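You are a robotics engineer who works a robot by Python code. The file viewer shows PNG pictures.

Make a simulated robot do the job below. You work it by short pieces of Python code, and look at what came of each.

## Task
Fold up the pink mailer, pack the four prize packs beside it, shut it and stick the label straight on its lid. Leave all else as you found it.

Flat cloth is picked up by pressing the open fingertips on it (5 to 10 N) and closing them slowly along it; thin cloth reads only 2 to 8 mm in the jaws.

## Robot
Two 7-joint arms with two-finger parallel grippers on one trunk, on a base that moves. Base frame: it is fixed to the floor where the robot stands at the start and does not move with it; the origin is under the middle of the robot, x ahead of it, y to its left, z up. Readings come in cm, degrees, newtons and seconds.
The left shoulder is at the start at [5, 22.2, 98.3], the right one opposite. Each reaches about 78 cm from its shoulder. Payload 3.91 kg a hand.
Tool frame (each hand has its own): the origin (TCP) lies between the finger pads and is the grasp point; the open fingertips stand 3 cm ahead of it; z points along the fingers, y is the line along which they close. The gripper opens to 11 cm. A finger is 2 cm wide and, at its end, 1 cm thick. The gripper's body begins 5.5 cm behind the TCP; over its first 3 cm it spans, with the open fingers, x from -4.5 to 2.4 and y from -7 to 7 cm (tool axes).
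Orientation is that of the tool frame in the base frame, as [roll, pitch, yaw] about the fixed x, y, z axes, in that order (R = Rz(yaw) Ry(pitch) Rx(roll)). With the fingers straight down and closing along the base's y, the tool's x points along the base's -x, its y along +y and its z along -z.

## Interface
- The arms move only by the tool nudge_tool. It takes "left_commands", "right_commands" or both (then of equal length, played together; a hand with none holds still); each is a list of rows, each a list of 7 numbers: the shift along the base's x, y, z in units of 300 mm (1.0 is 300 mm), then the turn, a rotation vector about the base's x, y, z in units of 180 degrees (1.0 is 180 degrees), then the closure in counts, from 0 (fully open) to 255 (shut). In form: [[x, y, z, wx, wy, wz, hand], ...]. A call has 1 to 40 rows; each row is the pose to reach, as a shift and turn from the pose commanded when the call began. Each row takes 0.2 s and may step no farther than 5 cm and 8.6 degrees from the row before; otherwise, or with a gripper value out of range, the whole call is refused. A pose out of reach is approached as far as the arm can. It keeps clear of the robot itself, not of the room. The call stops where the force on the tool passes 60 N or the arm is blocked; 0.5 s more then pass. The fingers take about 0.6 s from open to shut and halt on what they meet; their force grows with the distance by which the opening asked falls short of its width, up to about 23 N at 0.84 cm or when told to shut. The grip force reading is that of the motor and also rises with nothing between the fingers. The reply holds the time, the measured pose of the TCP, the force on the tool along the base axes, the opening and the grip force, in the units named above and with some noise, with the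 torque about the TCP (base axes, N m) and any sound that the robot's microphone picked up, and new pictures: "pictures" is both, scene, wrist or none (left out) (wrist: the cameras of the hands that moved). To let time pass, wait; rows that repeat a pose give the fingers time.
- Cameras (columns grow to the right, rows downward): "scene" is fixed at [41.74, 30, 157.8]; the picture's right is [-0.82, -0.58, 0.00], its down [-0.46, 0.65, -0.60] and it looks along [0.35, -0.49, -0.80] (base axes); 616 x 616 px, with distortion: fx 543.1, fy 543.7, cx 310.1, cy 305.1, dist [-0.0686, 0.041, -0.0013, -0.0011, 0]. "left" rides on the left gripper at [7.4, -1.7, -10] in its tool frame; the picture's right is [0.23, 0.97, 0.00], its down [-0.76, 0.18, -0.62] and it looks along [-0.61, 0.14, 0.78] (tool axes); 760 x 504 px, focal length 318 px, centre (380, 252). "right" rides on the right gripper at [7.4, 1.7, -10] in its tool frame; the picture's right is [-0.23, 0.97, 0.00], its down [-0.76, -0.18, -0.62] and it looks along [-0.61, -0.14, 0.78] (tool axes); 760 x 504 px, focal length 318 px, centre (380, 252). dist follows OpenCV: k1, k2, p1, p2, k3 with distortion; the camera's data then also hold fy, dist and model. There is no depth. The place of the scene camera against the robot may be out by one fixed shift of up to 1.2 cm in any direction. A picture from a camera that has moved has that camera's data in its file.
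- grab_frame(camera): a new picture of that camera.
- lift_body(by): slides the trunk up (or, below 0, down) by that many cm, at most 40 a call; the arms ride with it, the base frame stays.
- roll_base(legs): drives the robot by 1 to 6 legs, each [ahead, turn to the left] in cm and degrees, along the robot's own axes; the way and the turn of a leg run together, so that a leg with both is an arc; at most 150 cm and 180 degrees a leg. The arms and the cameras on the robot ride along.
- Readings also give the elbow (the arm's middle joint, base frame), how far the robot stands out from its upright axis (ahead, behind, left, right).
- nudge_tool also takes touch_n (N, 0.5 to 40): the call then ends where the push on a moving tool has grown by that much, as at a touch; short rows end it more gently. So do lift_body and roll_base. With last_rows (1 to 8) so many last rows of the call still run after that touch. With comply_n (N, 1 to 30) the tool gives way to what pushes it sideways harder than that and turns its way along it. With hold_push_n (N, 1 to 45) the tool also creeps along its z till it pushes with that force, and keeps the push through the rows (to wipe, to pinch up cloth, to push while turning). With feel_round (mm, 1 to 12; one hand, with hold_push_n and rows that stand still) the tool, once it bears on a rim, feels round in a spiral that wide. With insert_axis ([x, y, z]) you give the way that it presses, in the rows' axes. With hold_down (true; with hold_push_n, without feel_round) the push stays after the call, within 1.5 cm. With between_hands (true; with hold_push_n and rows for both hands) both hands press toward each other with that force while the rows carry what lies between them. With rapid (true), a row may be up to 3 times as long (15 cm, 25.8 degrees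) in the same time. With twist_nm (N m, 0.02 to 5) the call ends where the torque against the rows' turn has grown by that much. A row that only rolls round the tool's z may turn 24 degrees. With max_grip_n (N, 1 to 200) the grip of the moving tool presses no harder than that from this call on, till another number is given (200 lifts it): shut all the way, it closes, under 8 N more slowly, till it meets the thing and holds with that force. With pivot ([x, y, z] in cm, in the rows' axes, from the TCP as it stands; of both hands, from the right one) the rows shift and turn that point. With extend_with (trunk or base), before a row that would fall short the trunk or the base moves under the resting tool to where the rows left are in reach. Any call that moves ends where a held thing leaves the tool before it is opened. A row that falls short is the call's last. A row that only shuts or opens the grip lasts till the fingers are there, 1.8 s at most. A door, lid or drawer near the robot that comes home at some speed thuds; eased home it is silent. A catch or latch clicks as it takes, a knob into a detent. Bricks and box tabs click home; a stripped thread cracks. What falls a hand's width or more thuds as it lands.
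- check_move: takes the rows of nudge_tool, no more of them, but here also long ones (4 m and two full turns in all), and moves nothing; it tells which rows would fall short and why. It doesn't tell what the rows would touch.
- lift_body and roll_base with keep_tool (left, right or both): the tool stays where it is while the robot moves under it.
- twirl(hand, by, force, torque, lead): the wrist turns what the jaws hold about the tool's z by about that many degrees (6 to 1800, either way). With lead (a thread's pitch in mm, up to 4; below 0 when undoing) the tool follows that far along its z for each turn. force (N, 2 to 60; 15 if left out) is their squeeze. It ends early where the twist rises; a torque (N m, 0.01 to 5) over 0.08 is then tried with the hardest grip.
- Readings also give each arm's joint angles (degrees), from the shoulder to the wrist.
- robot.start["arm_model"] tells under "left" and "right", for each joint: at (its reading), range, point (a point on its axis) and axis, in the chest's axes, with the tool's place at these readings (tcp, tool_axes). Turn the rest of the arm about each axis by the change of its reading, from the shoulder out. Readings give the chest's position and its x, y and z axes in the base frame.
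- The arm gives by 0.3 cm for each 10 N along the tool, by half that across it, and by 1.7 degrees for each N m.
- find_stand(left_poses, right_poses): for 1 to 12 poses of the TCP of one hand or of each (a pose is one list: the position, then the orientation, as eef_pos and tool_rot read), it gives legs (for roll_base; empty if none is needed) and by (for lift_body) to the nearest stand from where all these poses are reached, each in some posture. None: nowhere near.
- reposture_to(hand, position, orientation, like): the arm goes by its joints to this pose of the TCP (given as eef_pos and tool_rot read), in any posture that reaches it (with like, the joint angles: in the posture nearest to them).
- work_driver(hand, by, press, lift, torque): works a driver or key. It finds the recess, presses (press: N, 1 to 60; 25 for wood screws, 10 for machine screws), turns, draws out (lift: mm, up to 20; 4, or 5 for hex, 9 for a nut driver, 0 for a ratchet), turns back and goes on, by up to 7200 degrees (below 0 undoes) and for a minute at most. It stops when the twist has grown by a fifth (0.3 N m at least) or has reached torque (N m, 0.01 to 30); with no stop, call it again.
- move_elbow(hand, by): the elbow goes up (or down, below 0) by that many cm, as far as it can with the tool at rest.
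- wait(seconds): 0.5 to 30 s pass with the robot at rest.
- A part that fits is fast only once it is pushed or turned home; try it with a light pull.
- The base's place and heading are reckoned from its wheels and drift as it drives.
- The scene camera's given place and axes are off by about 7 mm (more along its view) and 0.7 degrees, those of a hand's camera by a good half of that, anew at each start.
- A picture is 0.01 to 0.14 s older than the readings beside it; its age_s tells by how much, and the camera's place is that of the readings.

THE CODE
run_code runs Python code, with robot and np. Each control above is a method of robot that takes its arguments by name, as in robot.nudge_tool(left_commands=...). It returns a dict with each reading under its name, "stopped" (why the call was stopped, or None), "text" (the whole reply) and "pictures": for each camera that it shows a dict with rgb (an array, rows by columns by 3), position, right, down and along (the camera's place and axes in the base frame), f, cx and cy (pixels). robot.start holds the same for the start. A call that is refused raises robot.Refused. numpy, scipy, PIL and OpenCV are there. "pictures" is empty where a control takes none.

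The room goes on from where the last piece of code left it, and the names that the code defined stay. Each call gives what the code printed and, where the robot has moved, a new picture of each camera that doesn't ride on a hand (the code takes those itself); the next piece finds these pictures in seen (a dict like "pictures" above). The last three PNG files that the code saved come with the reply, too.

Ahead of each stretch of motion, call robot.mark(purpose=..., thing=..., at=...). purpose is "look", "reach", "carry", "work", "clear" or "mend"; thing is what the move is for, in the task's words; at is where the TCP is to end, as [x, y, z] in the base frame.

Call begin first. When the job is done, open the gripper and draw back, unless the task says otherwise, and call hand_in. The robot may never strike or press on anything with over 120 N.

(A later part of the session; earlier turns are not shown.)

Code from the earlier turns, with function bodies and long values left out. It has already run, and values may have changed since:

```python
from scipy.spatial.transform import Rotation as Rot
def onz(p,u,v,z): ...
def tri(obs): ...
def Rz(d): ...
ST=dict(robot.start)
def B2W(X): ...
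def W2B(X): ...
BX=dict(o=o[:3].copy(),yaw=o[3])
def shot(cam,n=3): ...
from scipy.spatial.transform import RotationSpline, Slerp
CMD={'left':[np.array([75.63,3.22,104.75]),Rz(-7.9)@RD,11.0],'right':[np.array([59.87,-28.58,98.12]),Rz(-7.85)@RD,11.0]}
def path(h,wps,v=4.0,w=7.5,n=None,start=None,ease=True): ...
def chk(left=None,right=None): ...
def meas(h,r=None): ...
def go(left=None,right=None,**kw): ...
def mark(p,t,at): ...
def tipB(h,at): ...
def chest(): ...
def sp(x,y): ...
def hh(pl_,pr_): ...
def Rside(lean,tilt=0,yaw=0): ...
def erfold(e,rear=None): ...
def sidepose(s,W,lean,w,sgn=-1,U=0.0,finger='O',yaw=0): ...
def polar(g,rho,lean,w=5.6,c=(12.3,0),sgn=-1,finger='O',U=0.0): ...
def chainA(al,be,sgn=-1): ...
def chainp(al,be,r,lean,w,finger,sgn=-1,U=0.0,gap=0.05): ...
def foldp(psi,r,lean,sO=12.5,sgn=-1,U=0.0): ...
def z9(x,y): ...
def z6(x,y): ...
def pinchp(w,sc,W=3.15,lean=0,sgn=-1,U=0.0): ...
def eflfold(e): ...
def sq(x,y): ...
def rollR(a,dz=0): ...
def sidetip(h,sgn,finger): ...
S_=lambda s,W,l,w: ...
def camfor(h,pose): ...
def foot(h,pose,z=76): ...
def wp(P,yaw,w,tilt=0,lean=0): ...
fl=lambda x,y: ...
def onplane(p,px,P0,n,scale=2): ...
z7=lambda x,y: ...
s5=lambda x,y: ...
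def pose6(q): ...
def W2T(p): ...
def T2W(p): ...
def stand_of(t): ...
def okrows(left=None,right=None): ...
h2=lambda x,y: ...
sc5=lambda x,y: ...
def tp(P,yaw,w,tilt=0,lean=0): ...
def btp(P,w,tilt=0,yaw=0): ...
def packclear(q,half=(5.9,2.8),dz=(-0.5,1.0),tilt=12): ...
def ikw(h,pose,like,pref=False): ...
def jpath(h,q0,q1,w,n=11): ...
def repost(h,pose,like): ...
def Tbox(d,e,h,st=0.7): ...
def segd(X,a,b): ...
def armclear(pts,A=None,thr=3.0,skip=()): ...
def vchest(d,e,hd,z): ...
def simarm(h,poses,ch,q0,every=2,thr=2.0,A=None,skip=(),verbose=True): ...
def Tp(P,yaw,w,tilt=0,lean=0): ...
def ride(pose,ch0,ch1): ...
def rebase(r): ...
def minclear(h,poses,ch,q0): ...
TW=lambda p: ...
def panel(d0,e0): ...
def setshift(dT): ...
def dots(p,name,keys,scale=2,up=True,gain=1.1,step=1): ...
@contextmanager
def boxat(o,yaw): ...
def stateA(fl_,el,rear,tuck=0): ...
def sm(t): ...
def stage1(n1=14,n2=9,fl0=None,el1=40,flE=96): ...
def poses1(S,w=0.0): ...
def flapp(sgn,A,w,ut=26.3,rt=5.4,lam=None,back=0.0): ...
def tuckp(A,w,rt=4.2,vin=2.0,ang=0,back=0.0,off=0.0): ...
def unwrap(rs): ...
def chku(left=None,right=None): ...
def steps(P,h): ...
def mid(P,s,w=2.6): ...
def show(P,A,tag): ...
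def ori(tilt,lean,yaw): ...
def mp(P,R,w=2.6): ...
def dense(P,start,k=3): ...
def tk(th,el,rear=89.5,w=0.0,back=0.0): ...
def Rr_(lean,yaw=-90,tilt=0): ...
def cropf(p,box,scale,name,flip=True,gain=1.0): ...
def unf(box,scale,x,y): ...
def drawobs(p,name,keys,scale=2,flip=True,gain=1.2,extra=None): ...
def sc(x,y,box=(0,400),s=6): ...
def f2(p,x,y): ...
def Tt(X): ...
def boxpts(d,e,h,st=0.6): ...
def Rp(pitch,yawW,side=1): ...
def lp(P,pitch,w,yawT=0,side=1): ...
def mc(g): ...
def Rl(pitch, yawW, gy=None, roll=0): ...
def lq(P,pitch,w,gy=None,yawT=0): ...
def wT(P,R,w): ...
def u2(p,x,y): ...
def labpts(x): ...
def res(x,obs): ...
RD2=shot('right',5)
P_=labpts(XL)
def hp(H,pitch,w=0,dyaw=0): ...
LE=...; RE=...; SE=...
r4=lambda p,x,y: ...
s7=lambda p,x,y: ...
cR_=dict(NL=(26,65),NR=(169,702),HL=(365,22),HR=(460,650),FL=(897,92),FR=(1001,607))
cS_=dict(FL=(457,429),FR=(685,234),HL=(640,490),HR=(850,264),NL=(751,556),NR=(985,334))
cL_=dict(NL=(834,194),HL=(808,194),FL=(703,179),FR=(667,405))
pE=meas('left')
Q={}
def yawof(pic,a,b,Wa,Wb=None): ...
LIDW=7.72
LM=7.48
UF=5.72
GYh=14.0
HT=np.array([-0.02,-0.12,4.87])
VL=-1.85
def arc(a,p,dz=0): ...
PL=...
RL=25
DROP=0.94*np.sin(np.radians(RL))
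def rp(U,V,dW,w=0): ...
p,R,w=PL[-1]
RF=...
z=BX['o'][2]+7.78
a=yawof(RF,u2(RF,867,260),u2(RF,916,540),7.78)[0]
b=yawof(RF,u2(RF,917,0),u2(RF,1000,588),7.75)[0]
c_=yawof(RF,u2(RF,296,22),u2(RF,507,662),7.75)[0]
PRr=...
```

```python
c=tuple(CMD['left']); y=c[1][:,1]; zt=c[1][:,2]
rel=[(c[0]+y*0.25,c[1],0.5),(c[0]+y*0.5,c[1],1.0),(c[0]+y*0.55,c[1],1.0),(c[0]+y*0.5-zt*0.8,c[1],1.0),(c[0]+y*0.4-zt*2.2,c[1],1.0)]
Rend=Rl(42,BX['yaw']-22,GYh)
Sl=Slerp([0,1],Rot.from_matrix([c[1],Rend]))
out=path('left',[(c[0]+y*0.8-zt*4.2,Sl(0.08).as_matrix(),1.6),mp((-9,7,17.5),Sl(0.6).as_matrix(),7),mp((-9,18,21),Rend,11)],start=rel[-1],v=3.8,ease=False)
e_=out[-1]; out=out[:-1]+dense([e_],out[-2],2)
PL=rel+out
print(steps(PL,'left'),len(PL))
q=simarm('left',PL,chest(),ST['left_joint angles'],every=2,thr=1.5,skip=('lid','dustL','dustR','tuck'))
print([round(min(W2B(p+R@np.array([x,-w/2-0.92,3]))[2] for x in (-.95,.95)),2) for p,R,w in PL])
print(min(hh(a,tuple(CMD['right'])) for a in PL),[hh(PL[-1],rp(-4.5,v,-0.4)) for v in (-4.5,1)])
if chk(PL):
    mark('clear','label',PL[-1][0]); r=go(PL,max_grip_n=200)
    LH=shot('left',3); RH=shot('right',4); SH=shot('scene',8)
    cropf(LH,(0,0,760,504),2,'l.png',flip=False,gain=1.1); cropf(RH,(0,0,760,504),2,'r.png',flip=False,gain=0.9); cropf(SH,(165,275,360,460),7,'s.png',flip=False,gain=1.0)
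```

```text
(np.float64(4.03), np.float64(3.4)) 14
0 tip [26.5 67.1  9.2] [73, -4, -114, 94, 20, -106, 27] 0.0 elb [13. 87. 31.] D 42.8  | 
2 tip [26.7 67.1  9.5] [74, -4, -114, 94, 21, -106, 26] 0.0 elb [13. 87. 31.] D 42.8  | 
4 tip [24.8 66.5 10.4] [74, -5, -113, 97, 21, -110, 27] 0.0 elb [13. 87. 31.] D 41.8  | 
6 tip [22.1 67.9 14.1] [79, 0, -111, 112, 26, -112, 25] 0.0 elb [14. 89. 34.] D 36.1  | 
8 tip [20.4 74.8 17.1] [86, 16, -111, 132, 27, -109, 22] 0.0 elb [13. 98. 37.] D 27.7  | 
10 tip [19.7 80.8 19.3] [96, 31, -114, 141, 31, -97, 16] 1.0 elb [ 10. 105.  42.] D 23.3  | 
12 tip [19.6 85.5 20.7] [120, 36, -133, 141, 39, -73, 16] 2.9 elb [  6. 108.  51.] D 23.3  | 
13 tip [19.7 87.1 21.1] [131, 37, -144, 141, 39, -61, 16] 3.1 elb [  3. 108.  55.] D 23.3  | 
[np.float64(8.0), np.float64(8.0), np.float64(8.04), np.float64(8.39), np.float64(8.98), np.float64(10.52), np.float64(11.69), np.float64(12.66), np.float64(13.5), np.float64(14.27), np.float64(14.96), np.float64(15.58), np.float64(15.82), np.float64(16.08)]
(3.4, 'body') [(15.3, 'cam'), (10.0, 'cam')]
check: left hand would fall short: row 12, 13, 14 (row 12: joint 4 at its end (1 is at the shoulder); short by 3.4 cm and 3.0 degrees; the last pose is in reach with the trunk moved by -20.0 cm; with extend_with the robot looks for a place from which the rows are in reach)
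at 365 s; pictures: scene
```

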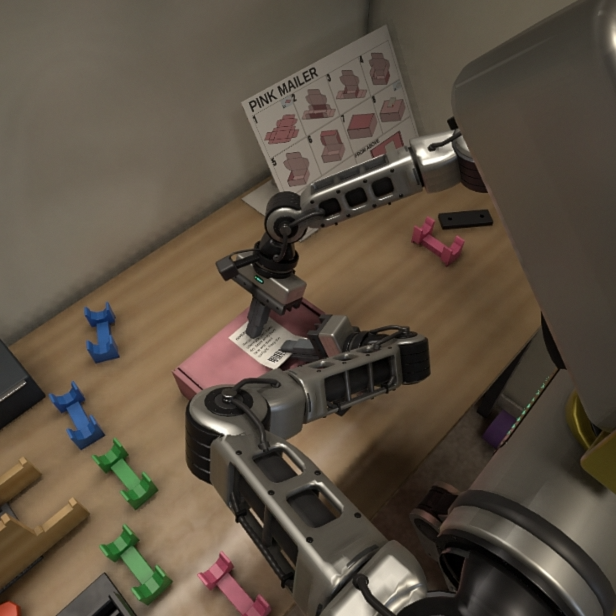

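```python
Rend=Rl(62,BX['yaw']-14,GYh)
Sl=Slerp([0,1],Rot.from_matrix([c[1],Rend]))
out=path('left',[(c[0]+y*0.8-zt*4.0,Sl(0.1).as_matrix(),1.6),mp((-9.5,7,16.5),Sl(0.55).as_matrix(),6.5),mp((-7.5,19,19),Rend,11)],start=rel[-1],v=3.8,ease=False)
e_=out[-1]; out=out[:-1]+dense([e_],out[-2],2)
PL=rel+out
print(steps(PL,'left'),len(PL))
q=simarm('left',PL,chest(),ST['left_joint angles'],every=2,thr=1.5,skip=('lid','dustL','dustR','tuck'))
print([float(round(min(W2B(p+R@np.array([x,-w/2-0.92,3]))[2] for x in (-.95,.95)),2)) for p,R,w in PL])
print([hh(a,tuple(CMD['right']))[0] for a in PL],[hh(PL[-1],rp(-4.5,v,-0.4)) for v in (-4.5,1)])
if chk(PL) and min(hh(a,tuple(CMD['right']))[0] for a in PL)>1.5:
    mark('clear','label',PL[-1][0]); r=go(PL,max_grip_n=200)
    LH=shot('left',3); RH=shot('right',4); SH=shot('scene',8)
    cropf(LH,(0,0,760,504),2,'l.png',flip=False,gain=1.1); cropf(RH,(0,0,760,504),2,'r.png',flip=False,gain=0.9); cropf(SH,(165,275,360,460),7,'s.png',flip=False,gain=1.0)
```

```text
(np.float64(4.02), np.float64(5.4)) 14
0 tip [26.5 67.1  9.2] [73, -4, -114, 94, 20, -106, 27] 0.0 elb [13. 87. 31.] D 42.8  | 
2 tip [26.7 67.1  9.5] [74, -4, -114, 94, 21, -106, 26] 0.0 elb [13. 87. 31.] D 42.8  | 
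4 tip [24.8 66.5 10.4] [74, -5, -113, 97, 21, -110, 27] 0.0 elb [13. 87. 31.] D 41.8  | 
6 tip [21.8 68.3 13.9] [78, 1, -106, 111, 31, -112, 22] 0.0 elb [14. 90. 33.] D 36.4  | 
8 tip [19.8 75.4 16.4] [83, 17, -102, 128, 39, -109, 17] 0.0 elb [13. 98. 36.] D 29.2  | 
10 tip [19.6 81.6 18.1] [88, 34, -99, 136, 47, -101, 5] 0.0 elb [ 10. 106.  39.] D 25.8  | 
12 tip [20.7 86.5 18.9] [91, 47, -97, 135, 54, -93, -10] 0.0 elb [  5. 112.  40.] D 25.9  | 
13 tip [21.1 88.1 19.1] [92, 51, -97, 134, 57, -90, -15] 0.0 elb [  4. 113.  40.] D 26.4  | 
[8.0, 8.0, 8.04, 8.39, 8.98, 10.41, 11.56, 12.55, 13.37, 14.05, 14.71, 15.31, 15.53, 15.78]
[3.9, 3.5, 3.4, 3.5, 3.9, 3.4, 3.6, 5.6, 8.3, 10.2, 11.0, 12.4, 13.3, 13.8] [(13.1, 'cam'), (8.2, 'cam')]
check: every row is in reach
t 368.8 stopped: None | chest [27.01, 3.37, 115.76] | ["left joints allow a turn about the tool's z of: [170.0, -210.0]", 'stops so far: 2, the hardest at 74 N']
left B [-8.77 18.53 21.38] err [ 0.2  -0.08 -0.16] [ 0.3 -0.   0. ] F [-0.5  0.2  0.4] T [-0.03  0.05  0.03] open 10.98 0.0 q [107, 48, -113, 134, 60, -82, -10]
right B [ 2.94 -2.15 11.12] err [-0.06  0.11  0.67] [ 0.2 -0.1 -0.1] F [-3.4 -1.3 11.3] T [0.02 0.09 0.  ] open 0.0 17.5 q [89, 18, -112, 70, -62, 51, -51]
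at 369 s; pictures: scene, l.png, r.png, s.png
```

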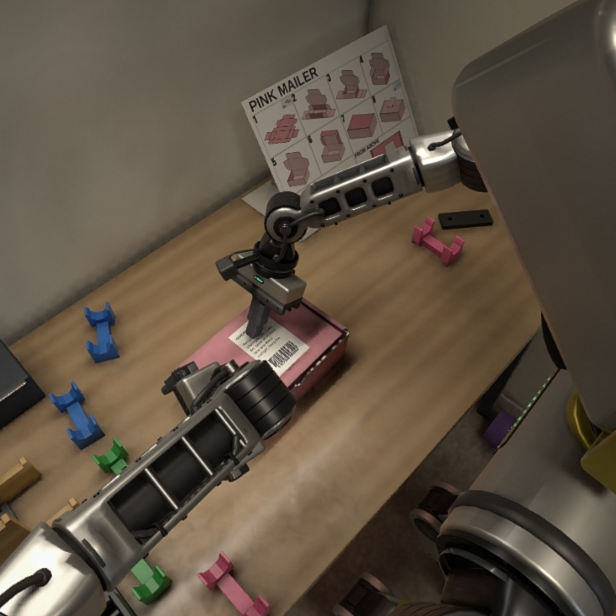

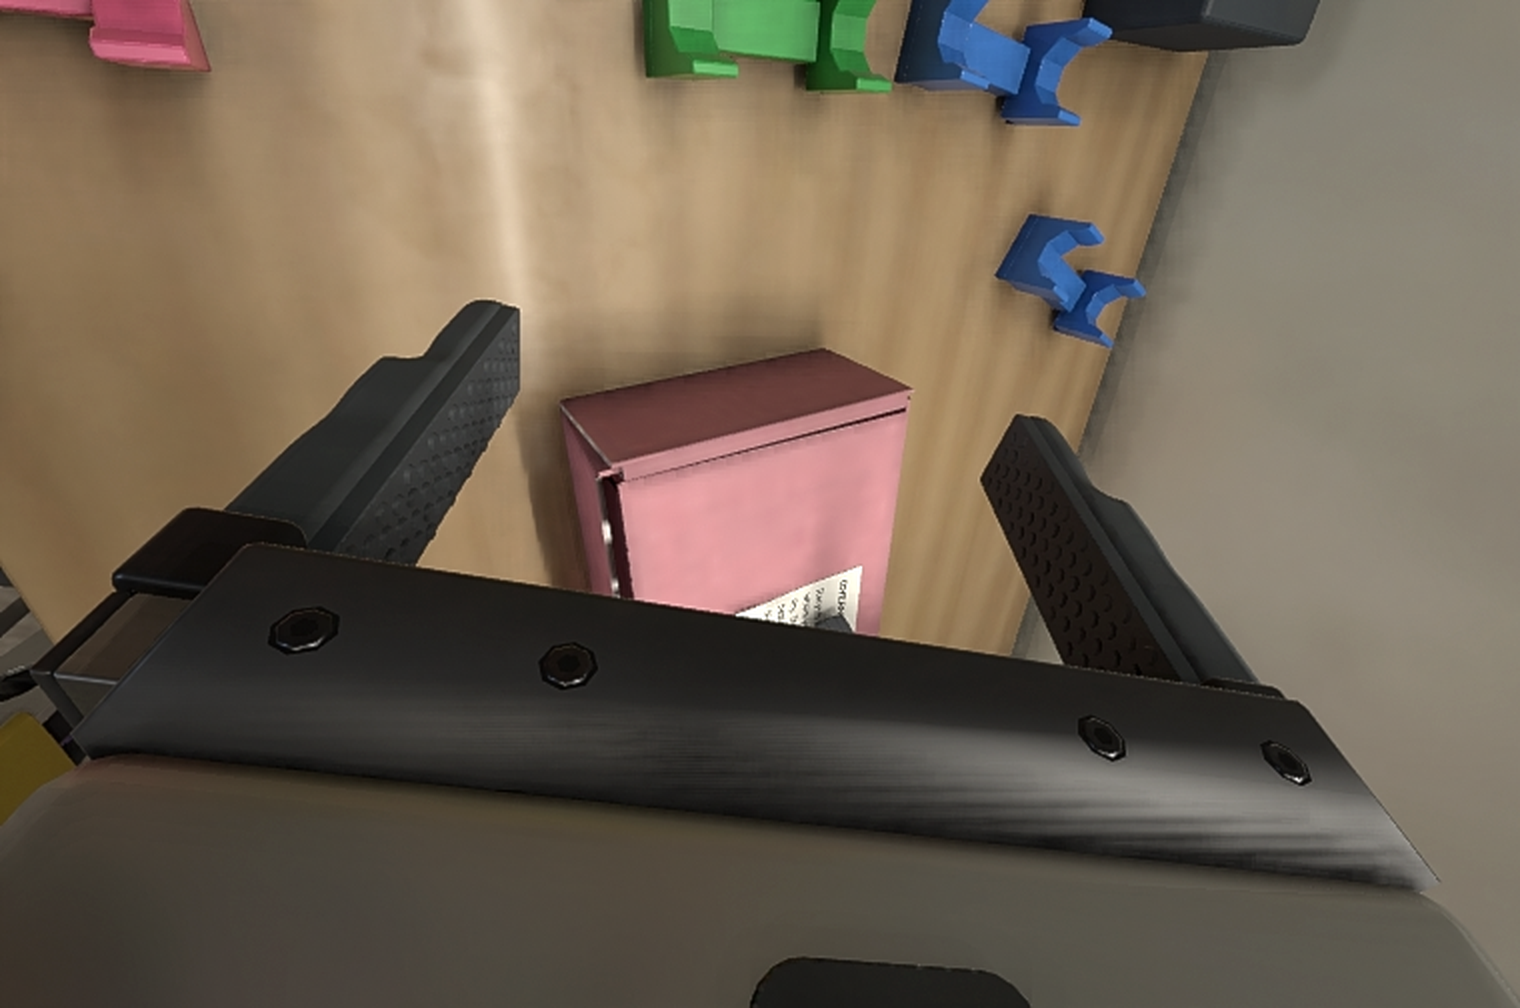

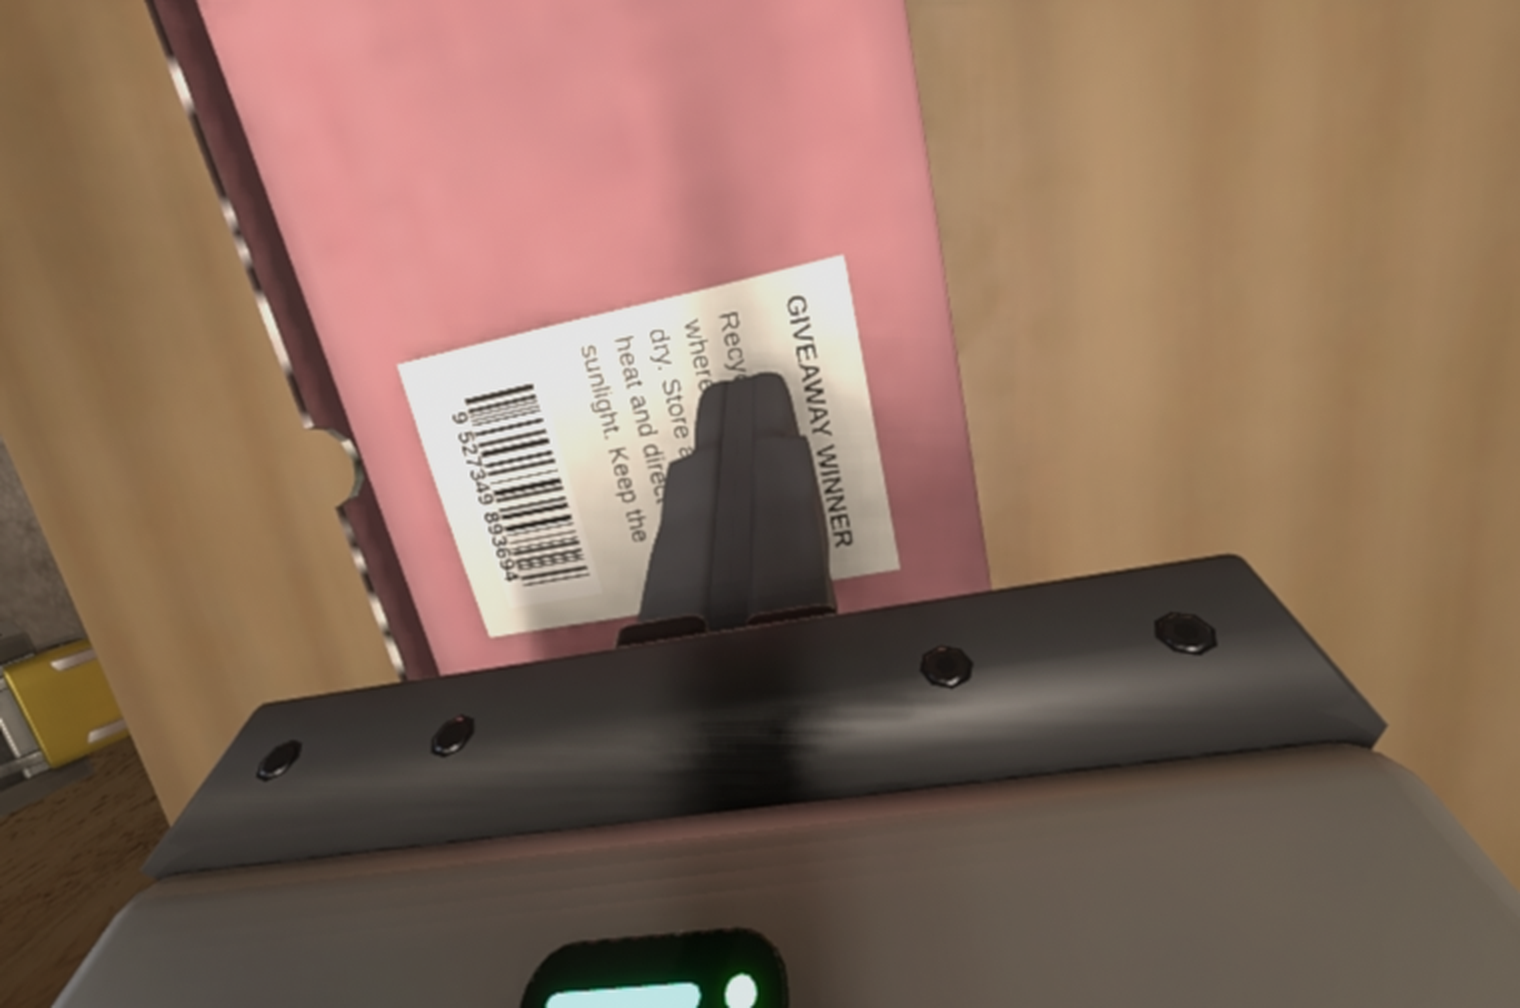

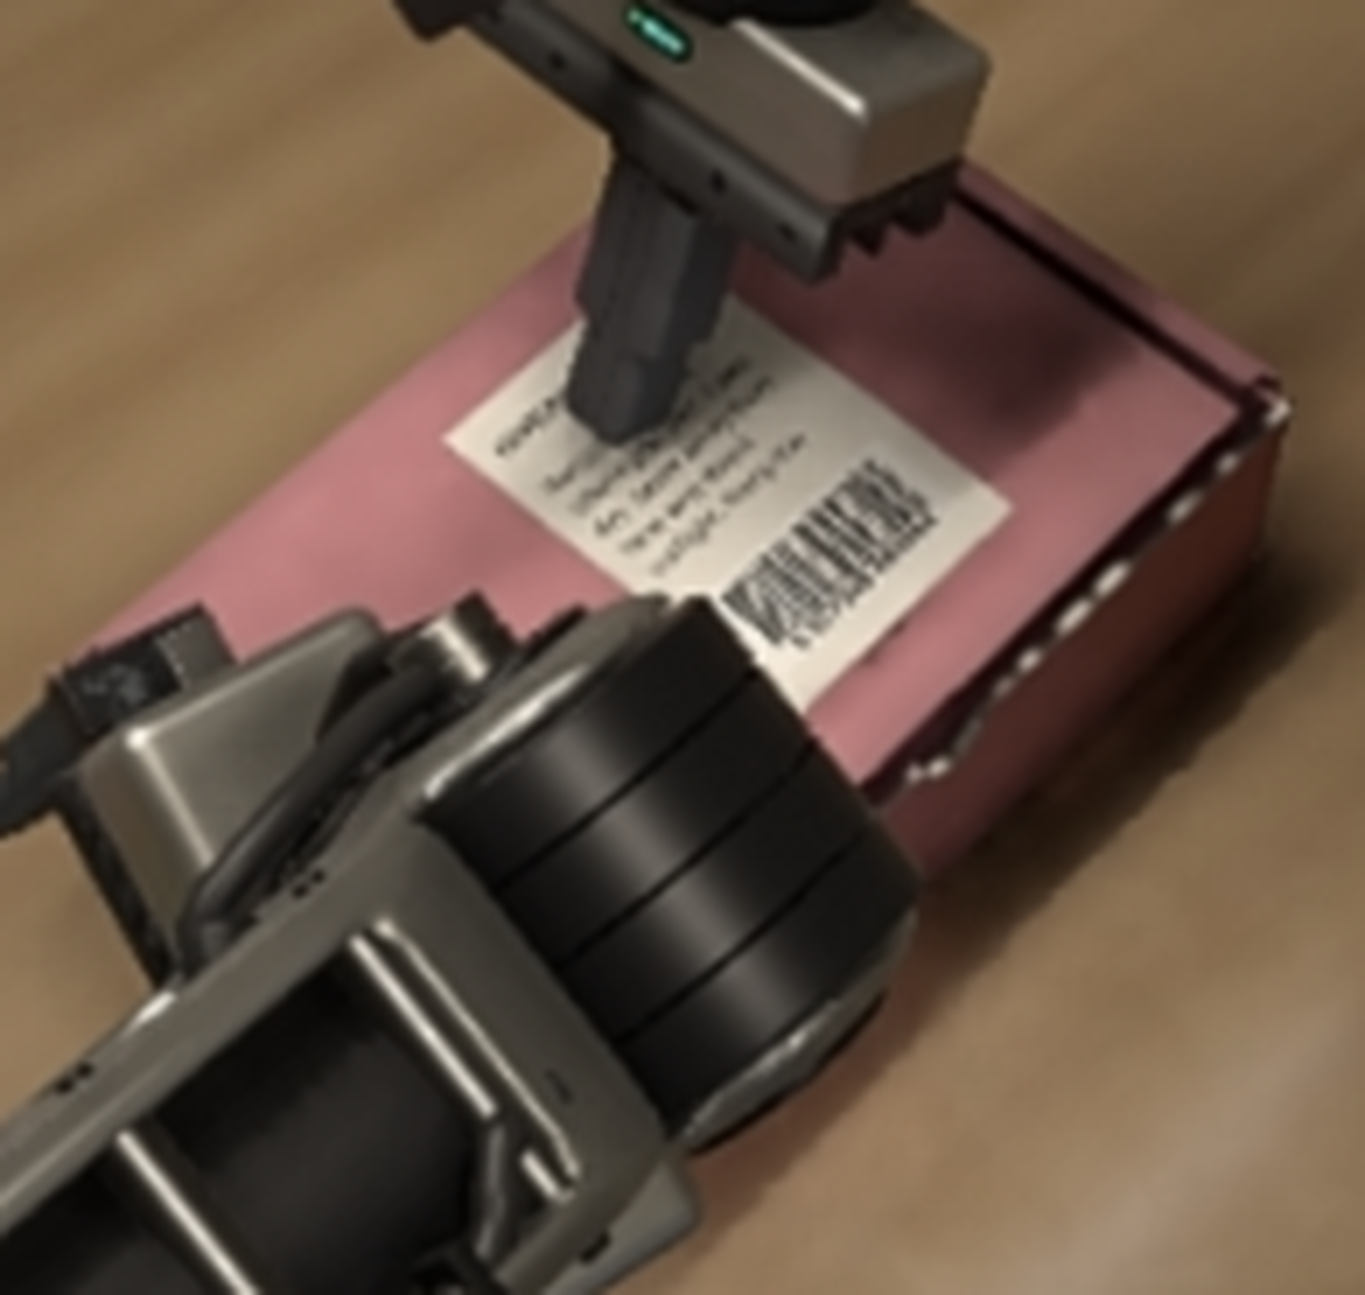

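```python
def labcorners(p,pts): return {k:W2B(onz(*u2(p,*v),BX['o'][2]+7.8))[:2].round(2).tolist() for k,v in pts.items()}
print(labcorners(RH,dict(FL=(844,255),FR=(900,569),NL=(397,365),NR=(490,637))))
PRr=[rp(2.6,VL,-0.38),rp(2.1,VL,-0.35),rp(1.6,VL,-0.35)]
mark('work','label',PRr[-1][0]); r=go(None,PRr)
RI=shot('right',4); SI=shot('scene',8)
cropf(RI,(0,0,760,504),2,'r.png',flip=False,gain=0.9); cropf(SI,(165,275,360,460),7,'s.png',flip=False,gain=1.0)
```

```text
{'FL': [5.91, 2.06], 'FR': [5.95, -5.52], 'NL': [-5.35, 1.96], 'NR': [-5.27, -5.52]}
t 369.7 stopped: None | chest [27.25, 3.24, 115.68] | ["right joints allow a turn about the tool's z of: [240.0, -120.0]", 'stops so far: 2, the hardest at 74 N']
left B [-8.72 18.53 21.36] err [ 0.25 -0.08 -0.18] [ 0.3 -0.   0. ] F [-0.   0.3  0. ] T [ 0.03 -0.02 -0.06] open 10.98 0.0 q [107, 48, -113, 134, 60, -82, -10]
right B [ 1.92 -2.28 10.97] err [ 0.32 -0.02  0.42] [-0.1 -0.8 -0.3] F [ 3.  -1.2  6.4] T [ 0.03 -0.12 -0.01] open 0.0 17.8 q [90, 20, -113, 75, -64, 48, -47]
at 370 s; pictures: scene, r.png, s.png
```

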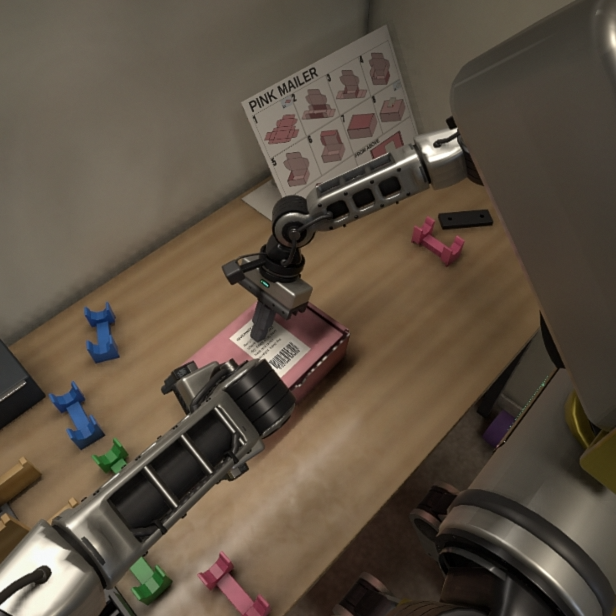

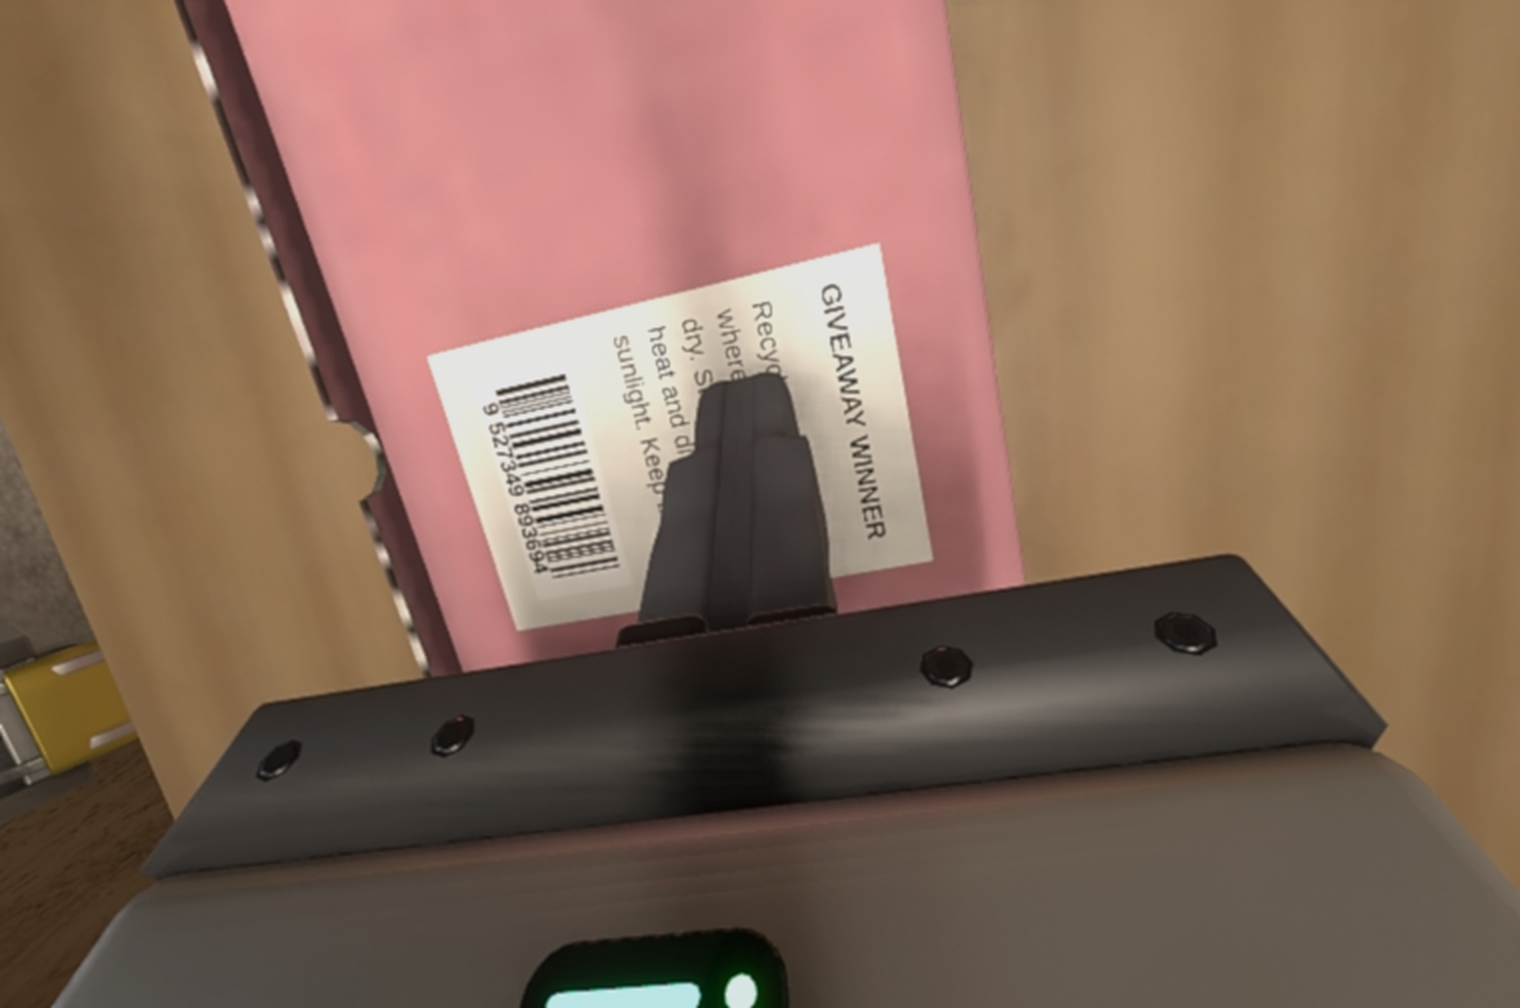

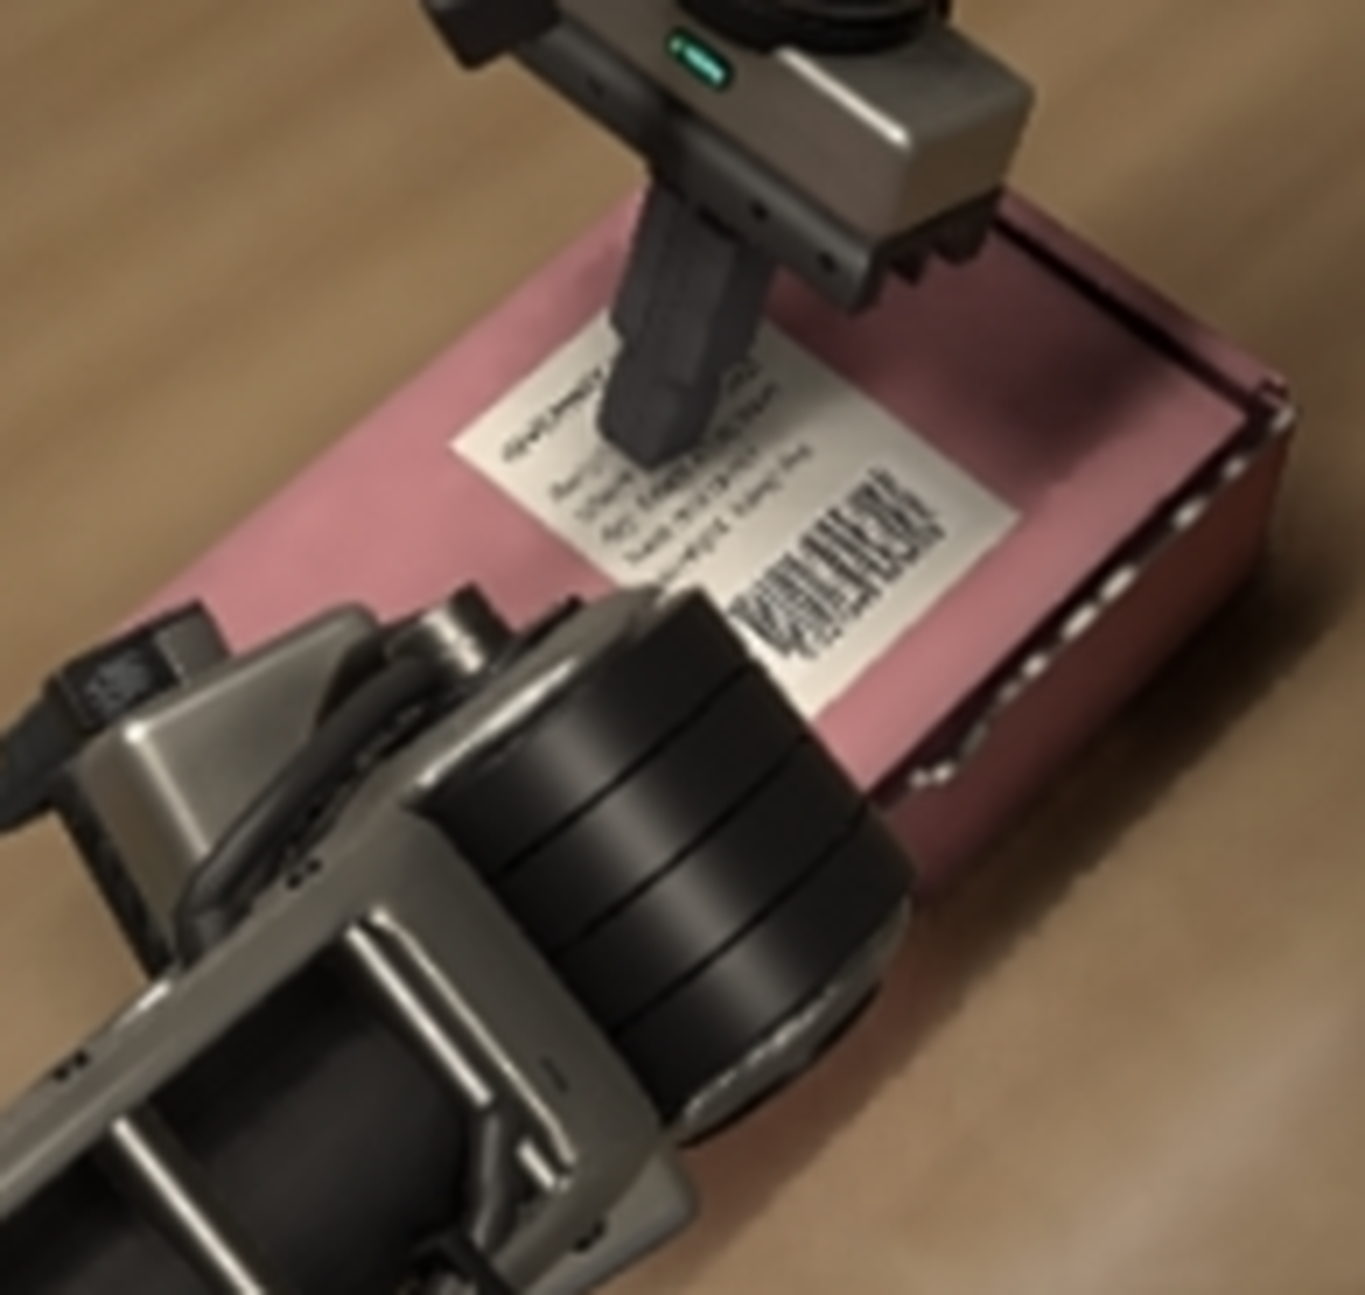

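```python
print(labcorners(RI,dict(FL=(879,243),FR=(934,561),NL=(427,357),NR=(518,631))))
PRr=[rp(0.7,VL,-0.36),rp(-0.2,VL,-0.45),rp(-0.3,VL,-0.6),rp(-1.0,VL,-0.38),rp(-2.0,VL,-0.33),rp(-3.0,VL,-0.33),rp(-3.9,VL,-0.38),rp(-3.9,VL,-0.62),rp(-3.85,VL,-0.65),rp(-3.85,VL,-0.65)]
mark('work','label',PRr[-1][0]); r=go(None,PRr)
RJ=shot('right',4); SJ=shot('scene',8)
cropf(RJ,(0,0,760,504),2,'r.png',flip=False,gain=0.9); cropf(SJ,(165,275,360,460),7,'s.png',flip=False,gain=1.0)
```

```text
{'FL': [5.6, 2.12], 'FR': [5.67, -5.49], 'NL': [-5.56, 1.97], 'NR': [-5.48, -5.43]}
t 371.8 stopped: None | chest [27.08, 3.27, 116.02] | ["right joints allow a turn about the tool's z of: [240.0, -140.0]", 'stops so far: 2, the hardest at 74 N']
left B [-8.76 18.55 21.36] err [ 0.21 -0.06 -0.18] [ 0.3 -0.   0. ] F [-0.4 -0.5 -0.6] T [0.02 0.   0.06] open 10.98 0.0 q [106, 48, -113, 134, 59, -82, -9]
right B [-3.69 -2.22 11.08] err [0.16 0.04 0.83] [ 0.3 -0.8 -0.3] F [ 1.5 -0.6 13.5] T [ 0.05 -0.09  0.03] open 0.0 18.2 q [94, 24, -119, 91, -71, 41, -36]
at 372 s; pictures: scene, r.png, s.png
```

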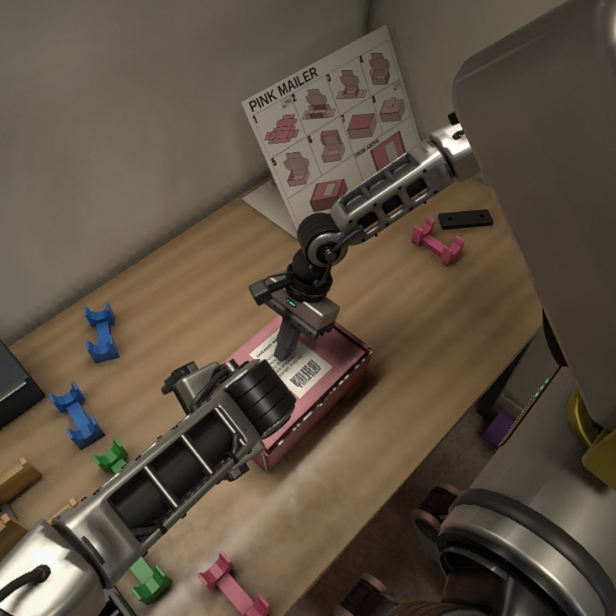

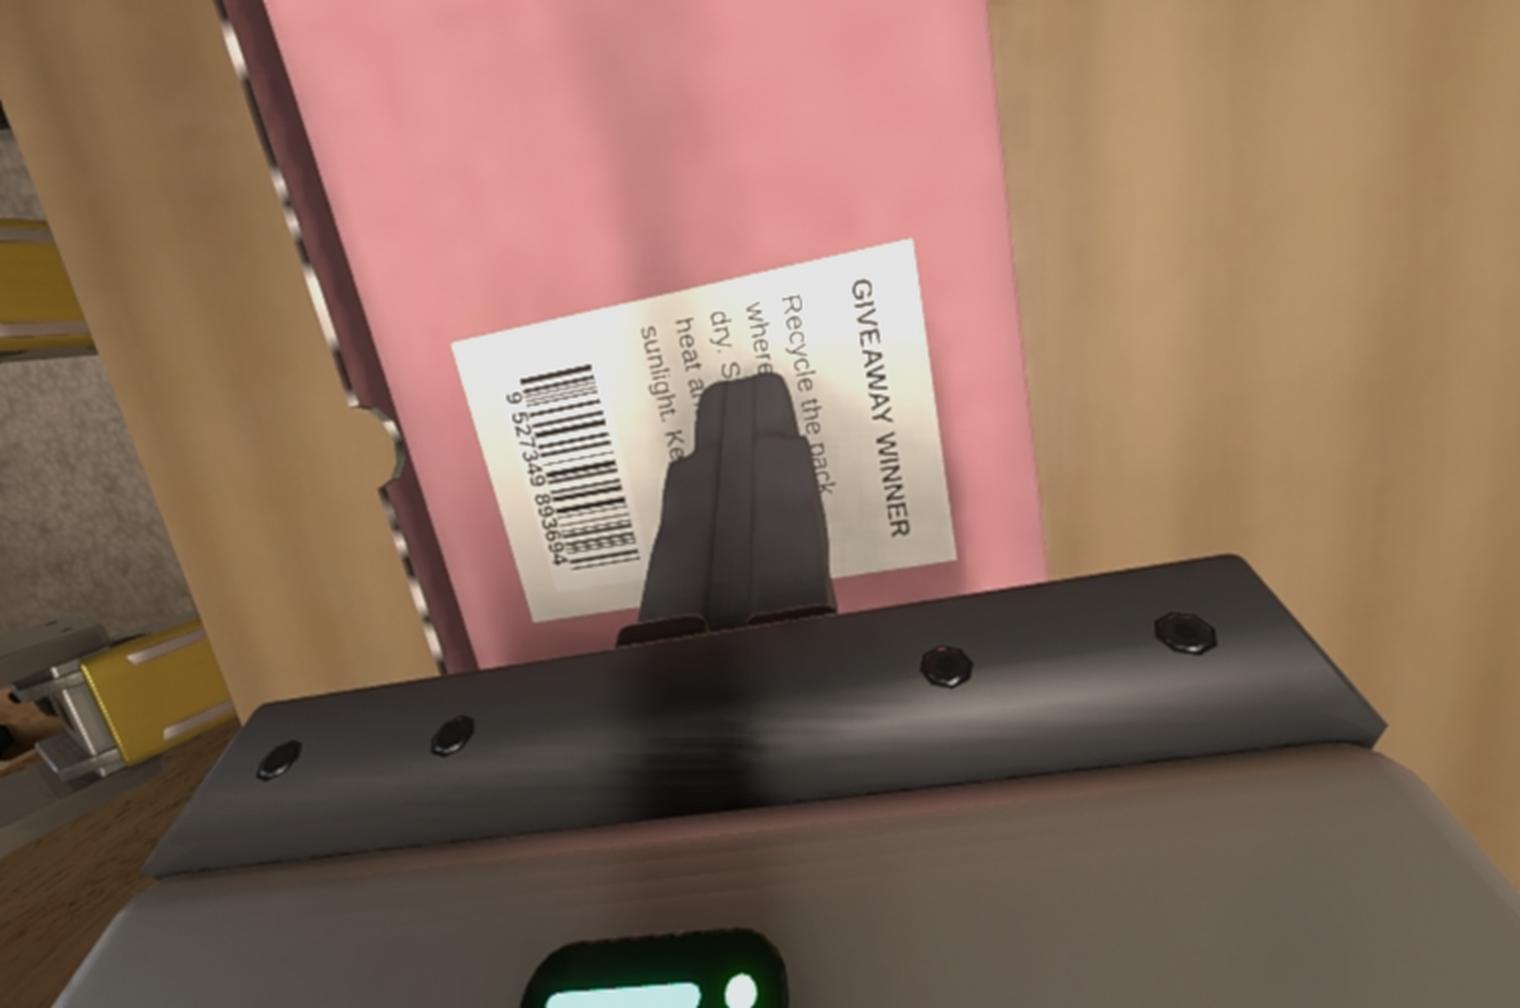

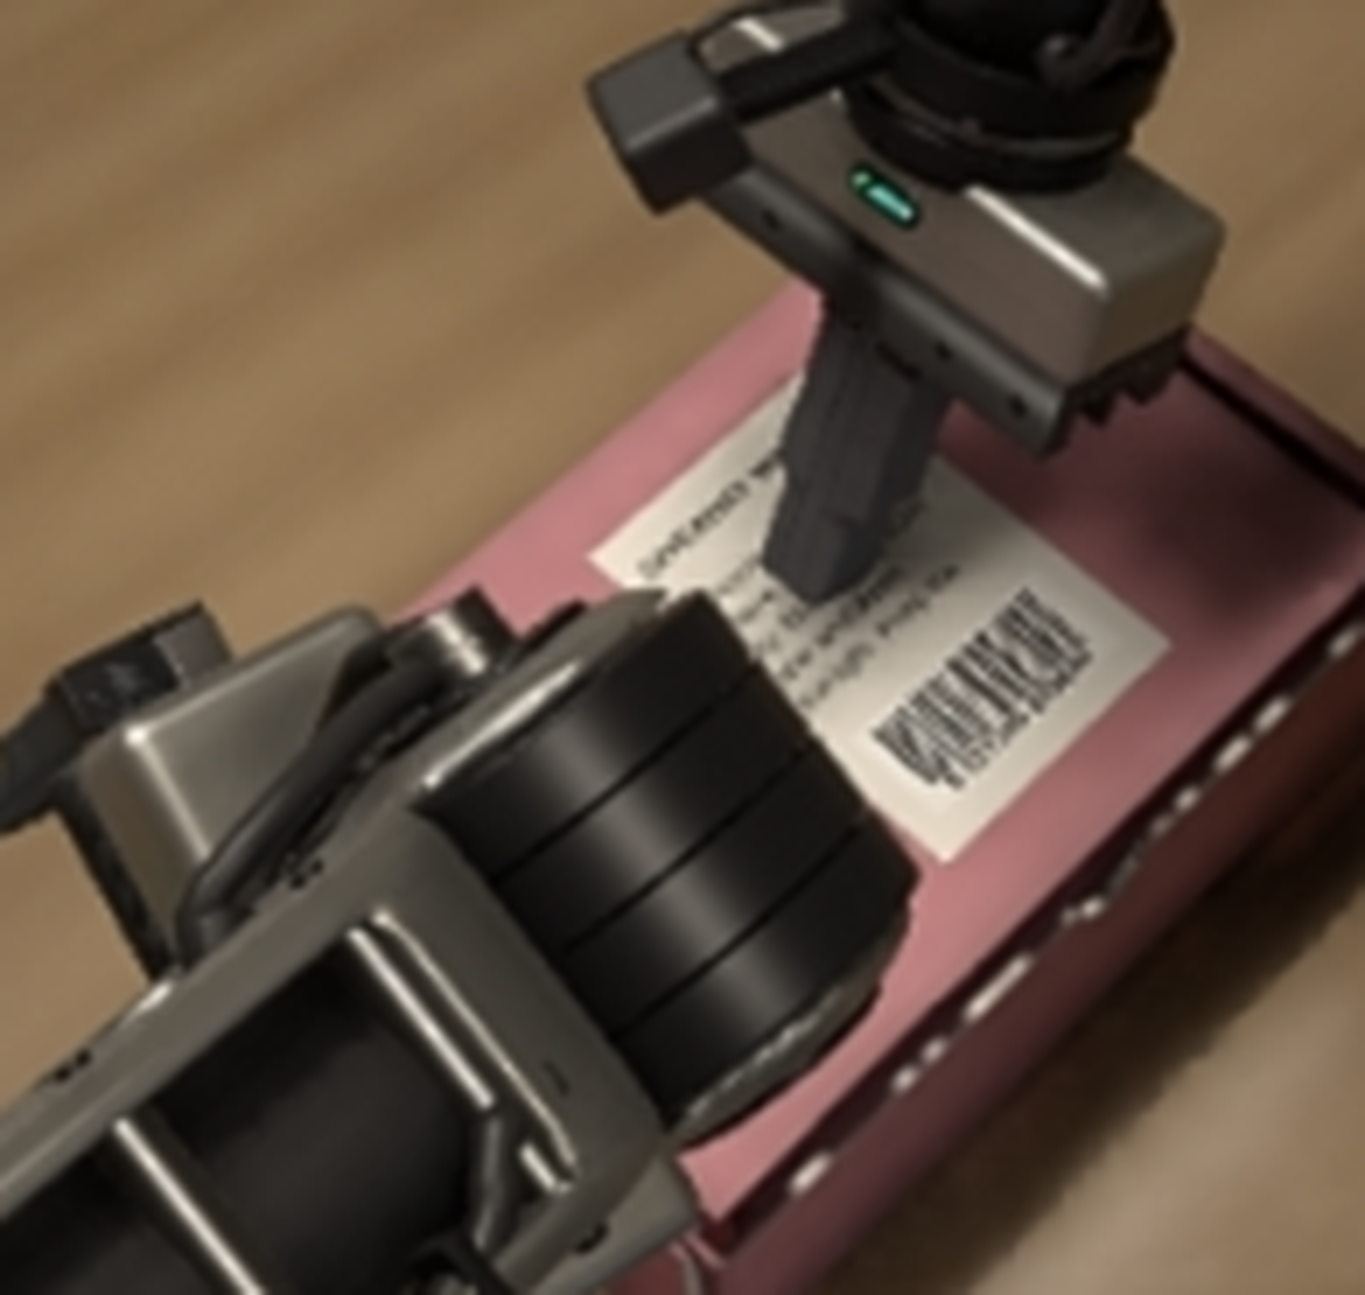

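```python
C=labcorners(RJ,dict(FL=(912,238),FR=(957,560),NL=(451,343),NR=(533,623))); print(C)
C={k:np.array(v) for k,v in C.items()}
ctr=sum(C.values())/4; dU=(C['FL']+C['FR']-C['NL']-C['NR']); dV=(C['FL']+C['NL']-C['FR']-C['NR'])
dy=(np.degrees(np.arctan2(dU[1],dU[0]))+np.degrees(np.arctan2(-dV[0],dV[1])))/2; print(ctr,dy)
cw=B2W(np.r_[ctr,0]); BX['yaw']+=dy-0.2; BX['o']=cw-Rz(BX['yaw'])@np.array([0.15,-1.75,0]); VL=-1.75
print(BX,Tt(BX['o']))
t0=tipB('right',(0,0,3)); print(t0.round(2))
PRr=[rp(t0[0],VL,0.1),rp(t0[0]-0.8,VL,0.9),rp(-1.8,VL,1.1),rp(-3.5,VL,0.8),rp(-3.75,VL,0.2),rp(-3.75,VL,-0.25),rp(-3.75,VL,-0.5),rp(-3.75,VL,-0.5),rp(-3.75,VL,-0.5)]
print(steps(PRr,'right'),min(hh(tuple(CMD['left']),a) for a in PRr),hh(tuple(CMD['left']),rp(0.15,0.8,-0.5,7)))
if chk(None,PRr):
    mark('work','label',PRr[-1][0]); r=go(None,PRr)
    RK=shot('right',4); cropf(RK,(0,0,760,504),2,'r.png',flip=False,gain=0.9)
```

```text
{'FL': [0.89, 2.04], 'FR': [0.8, -5.48], 'NL': [-10.15, 2.13], 'NR': [-10.27, -5.22]}
[-4.6825 -1.6325] -0.8580064316344744
{'o': array([71.28445952, -1.40929698, 76.08      ]), 'yaw': np.float64(-6.158006431634474)} [24.77 69.41  0.08]
[ 1.17 -1.03  8.37]
(np.float64(2.18), np.float64(1.1)) (9.8, 'cam') (8.2, 'cam')
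check: every row is in reach
t 373.7 stopped: None | chest [27.1, 3.25, 116.04] | ["right joints allow a turn about the tool's z of: [220.0, -150.0]", 'stops so far: 2, the hardest at 74 N']
left B [-4.28 18.35 21.35] err [ 0.23 -0.07 -0.19] [ 0.3 -0.   0.1] F [ 0.1 -0.1  0.1] T [ 0.04 -0.01 -0.01] open 10.98 0.1 q [106, 48, -113, 134, 59, -82, -9]
right B [-3.71 -2.06 10.85] err [0.04 0.1  0.45] [ 0.1 -0.  -0. ] F [-0.8 -2.1  9. ] T [-0.03  0.02 -0.01] open 0.0 18.5 q [98, 26, -124, 103, -78, 35, -22]
at 374 s; pictures: scene, r.png
```

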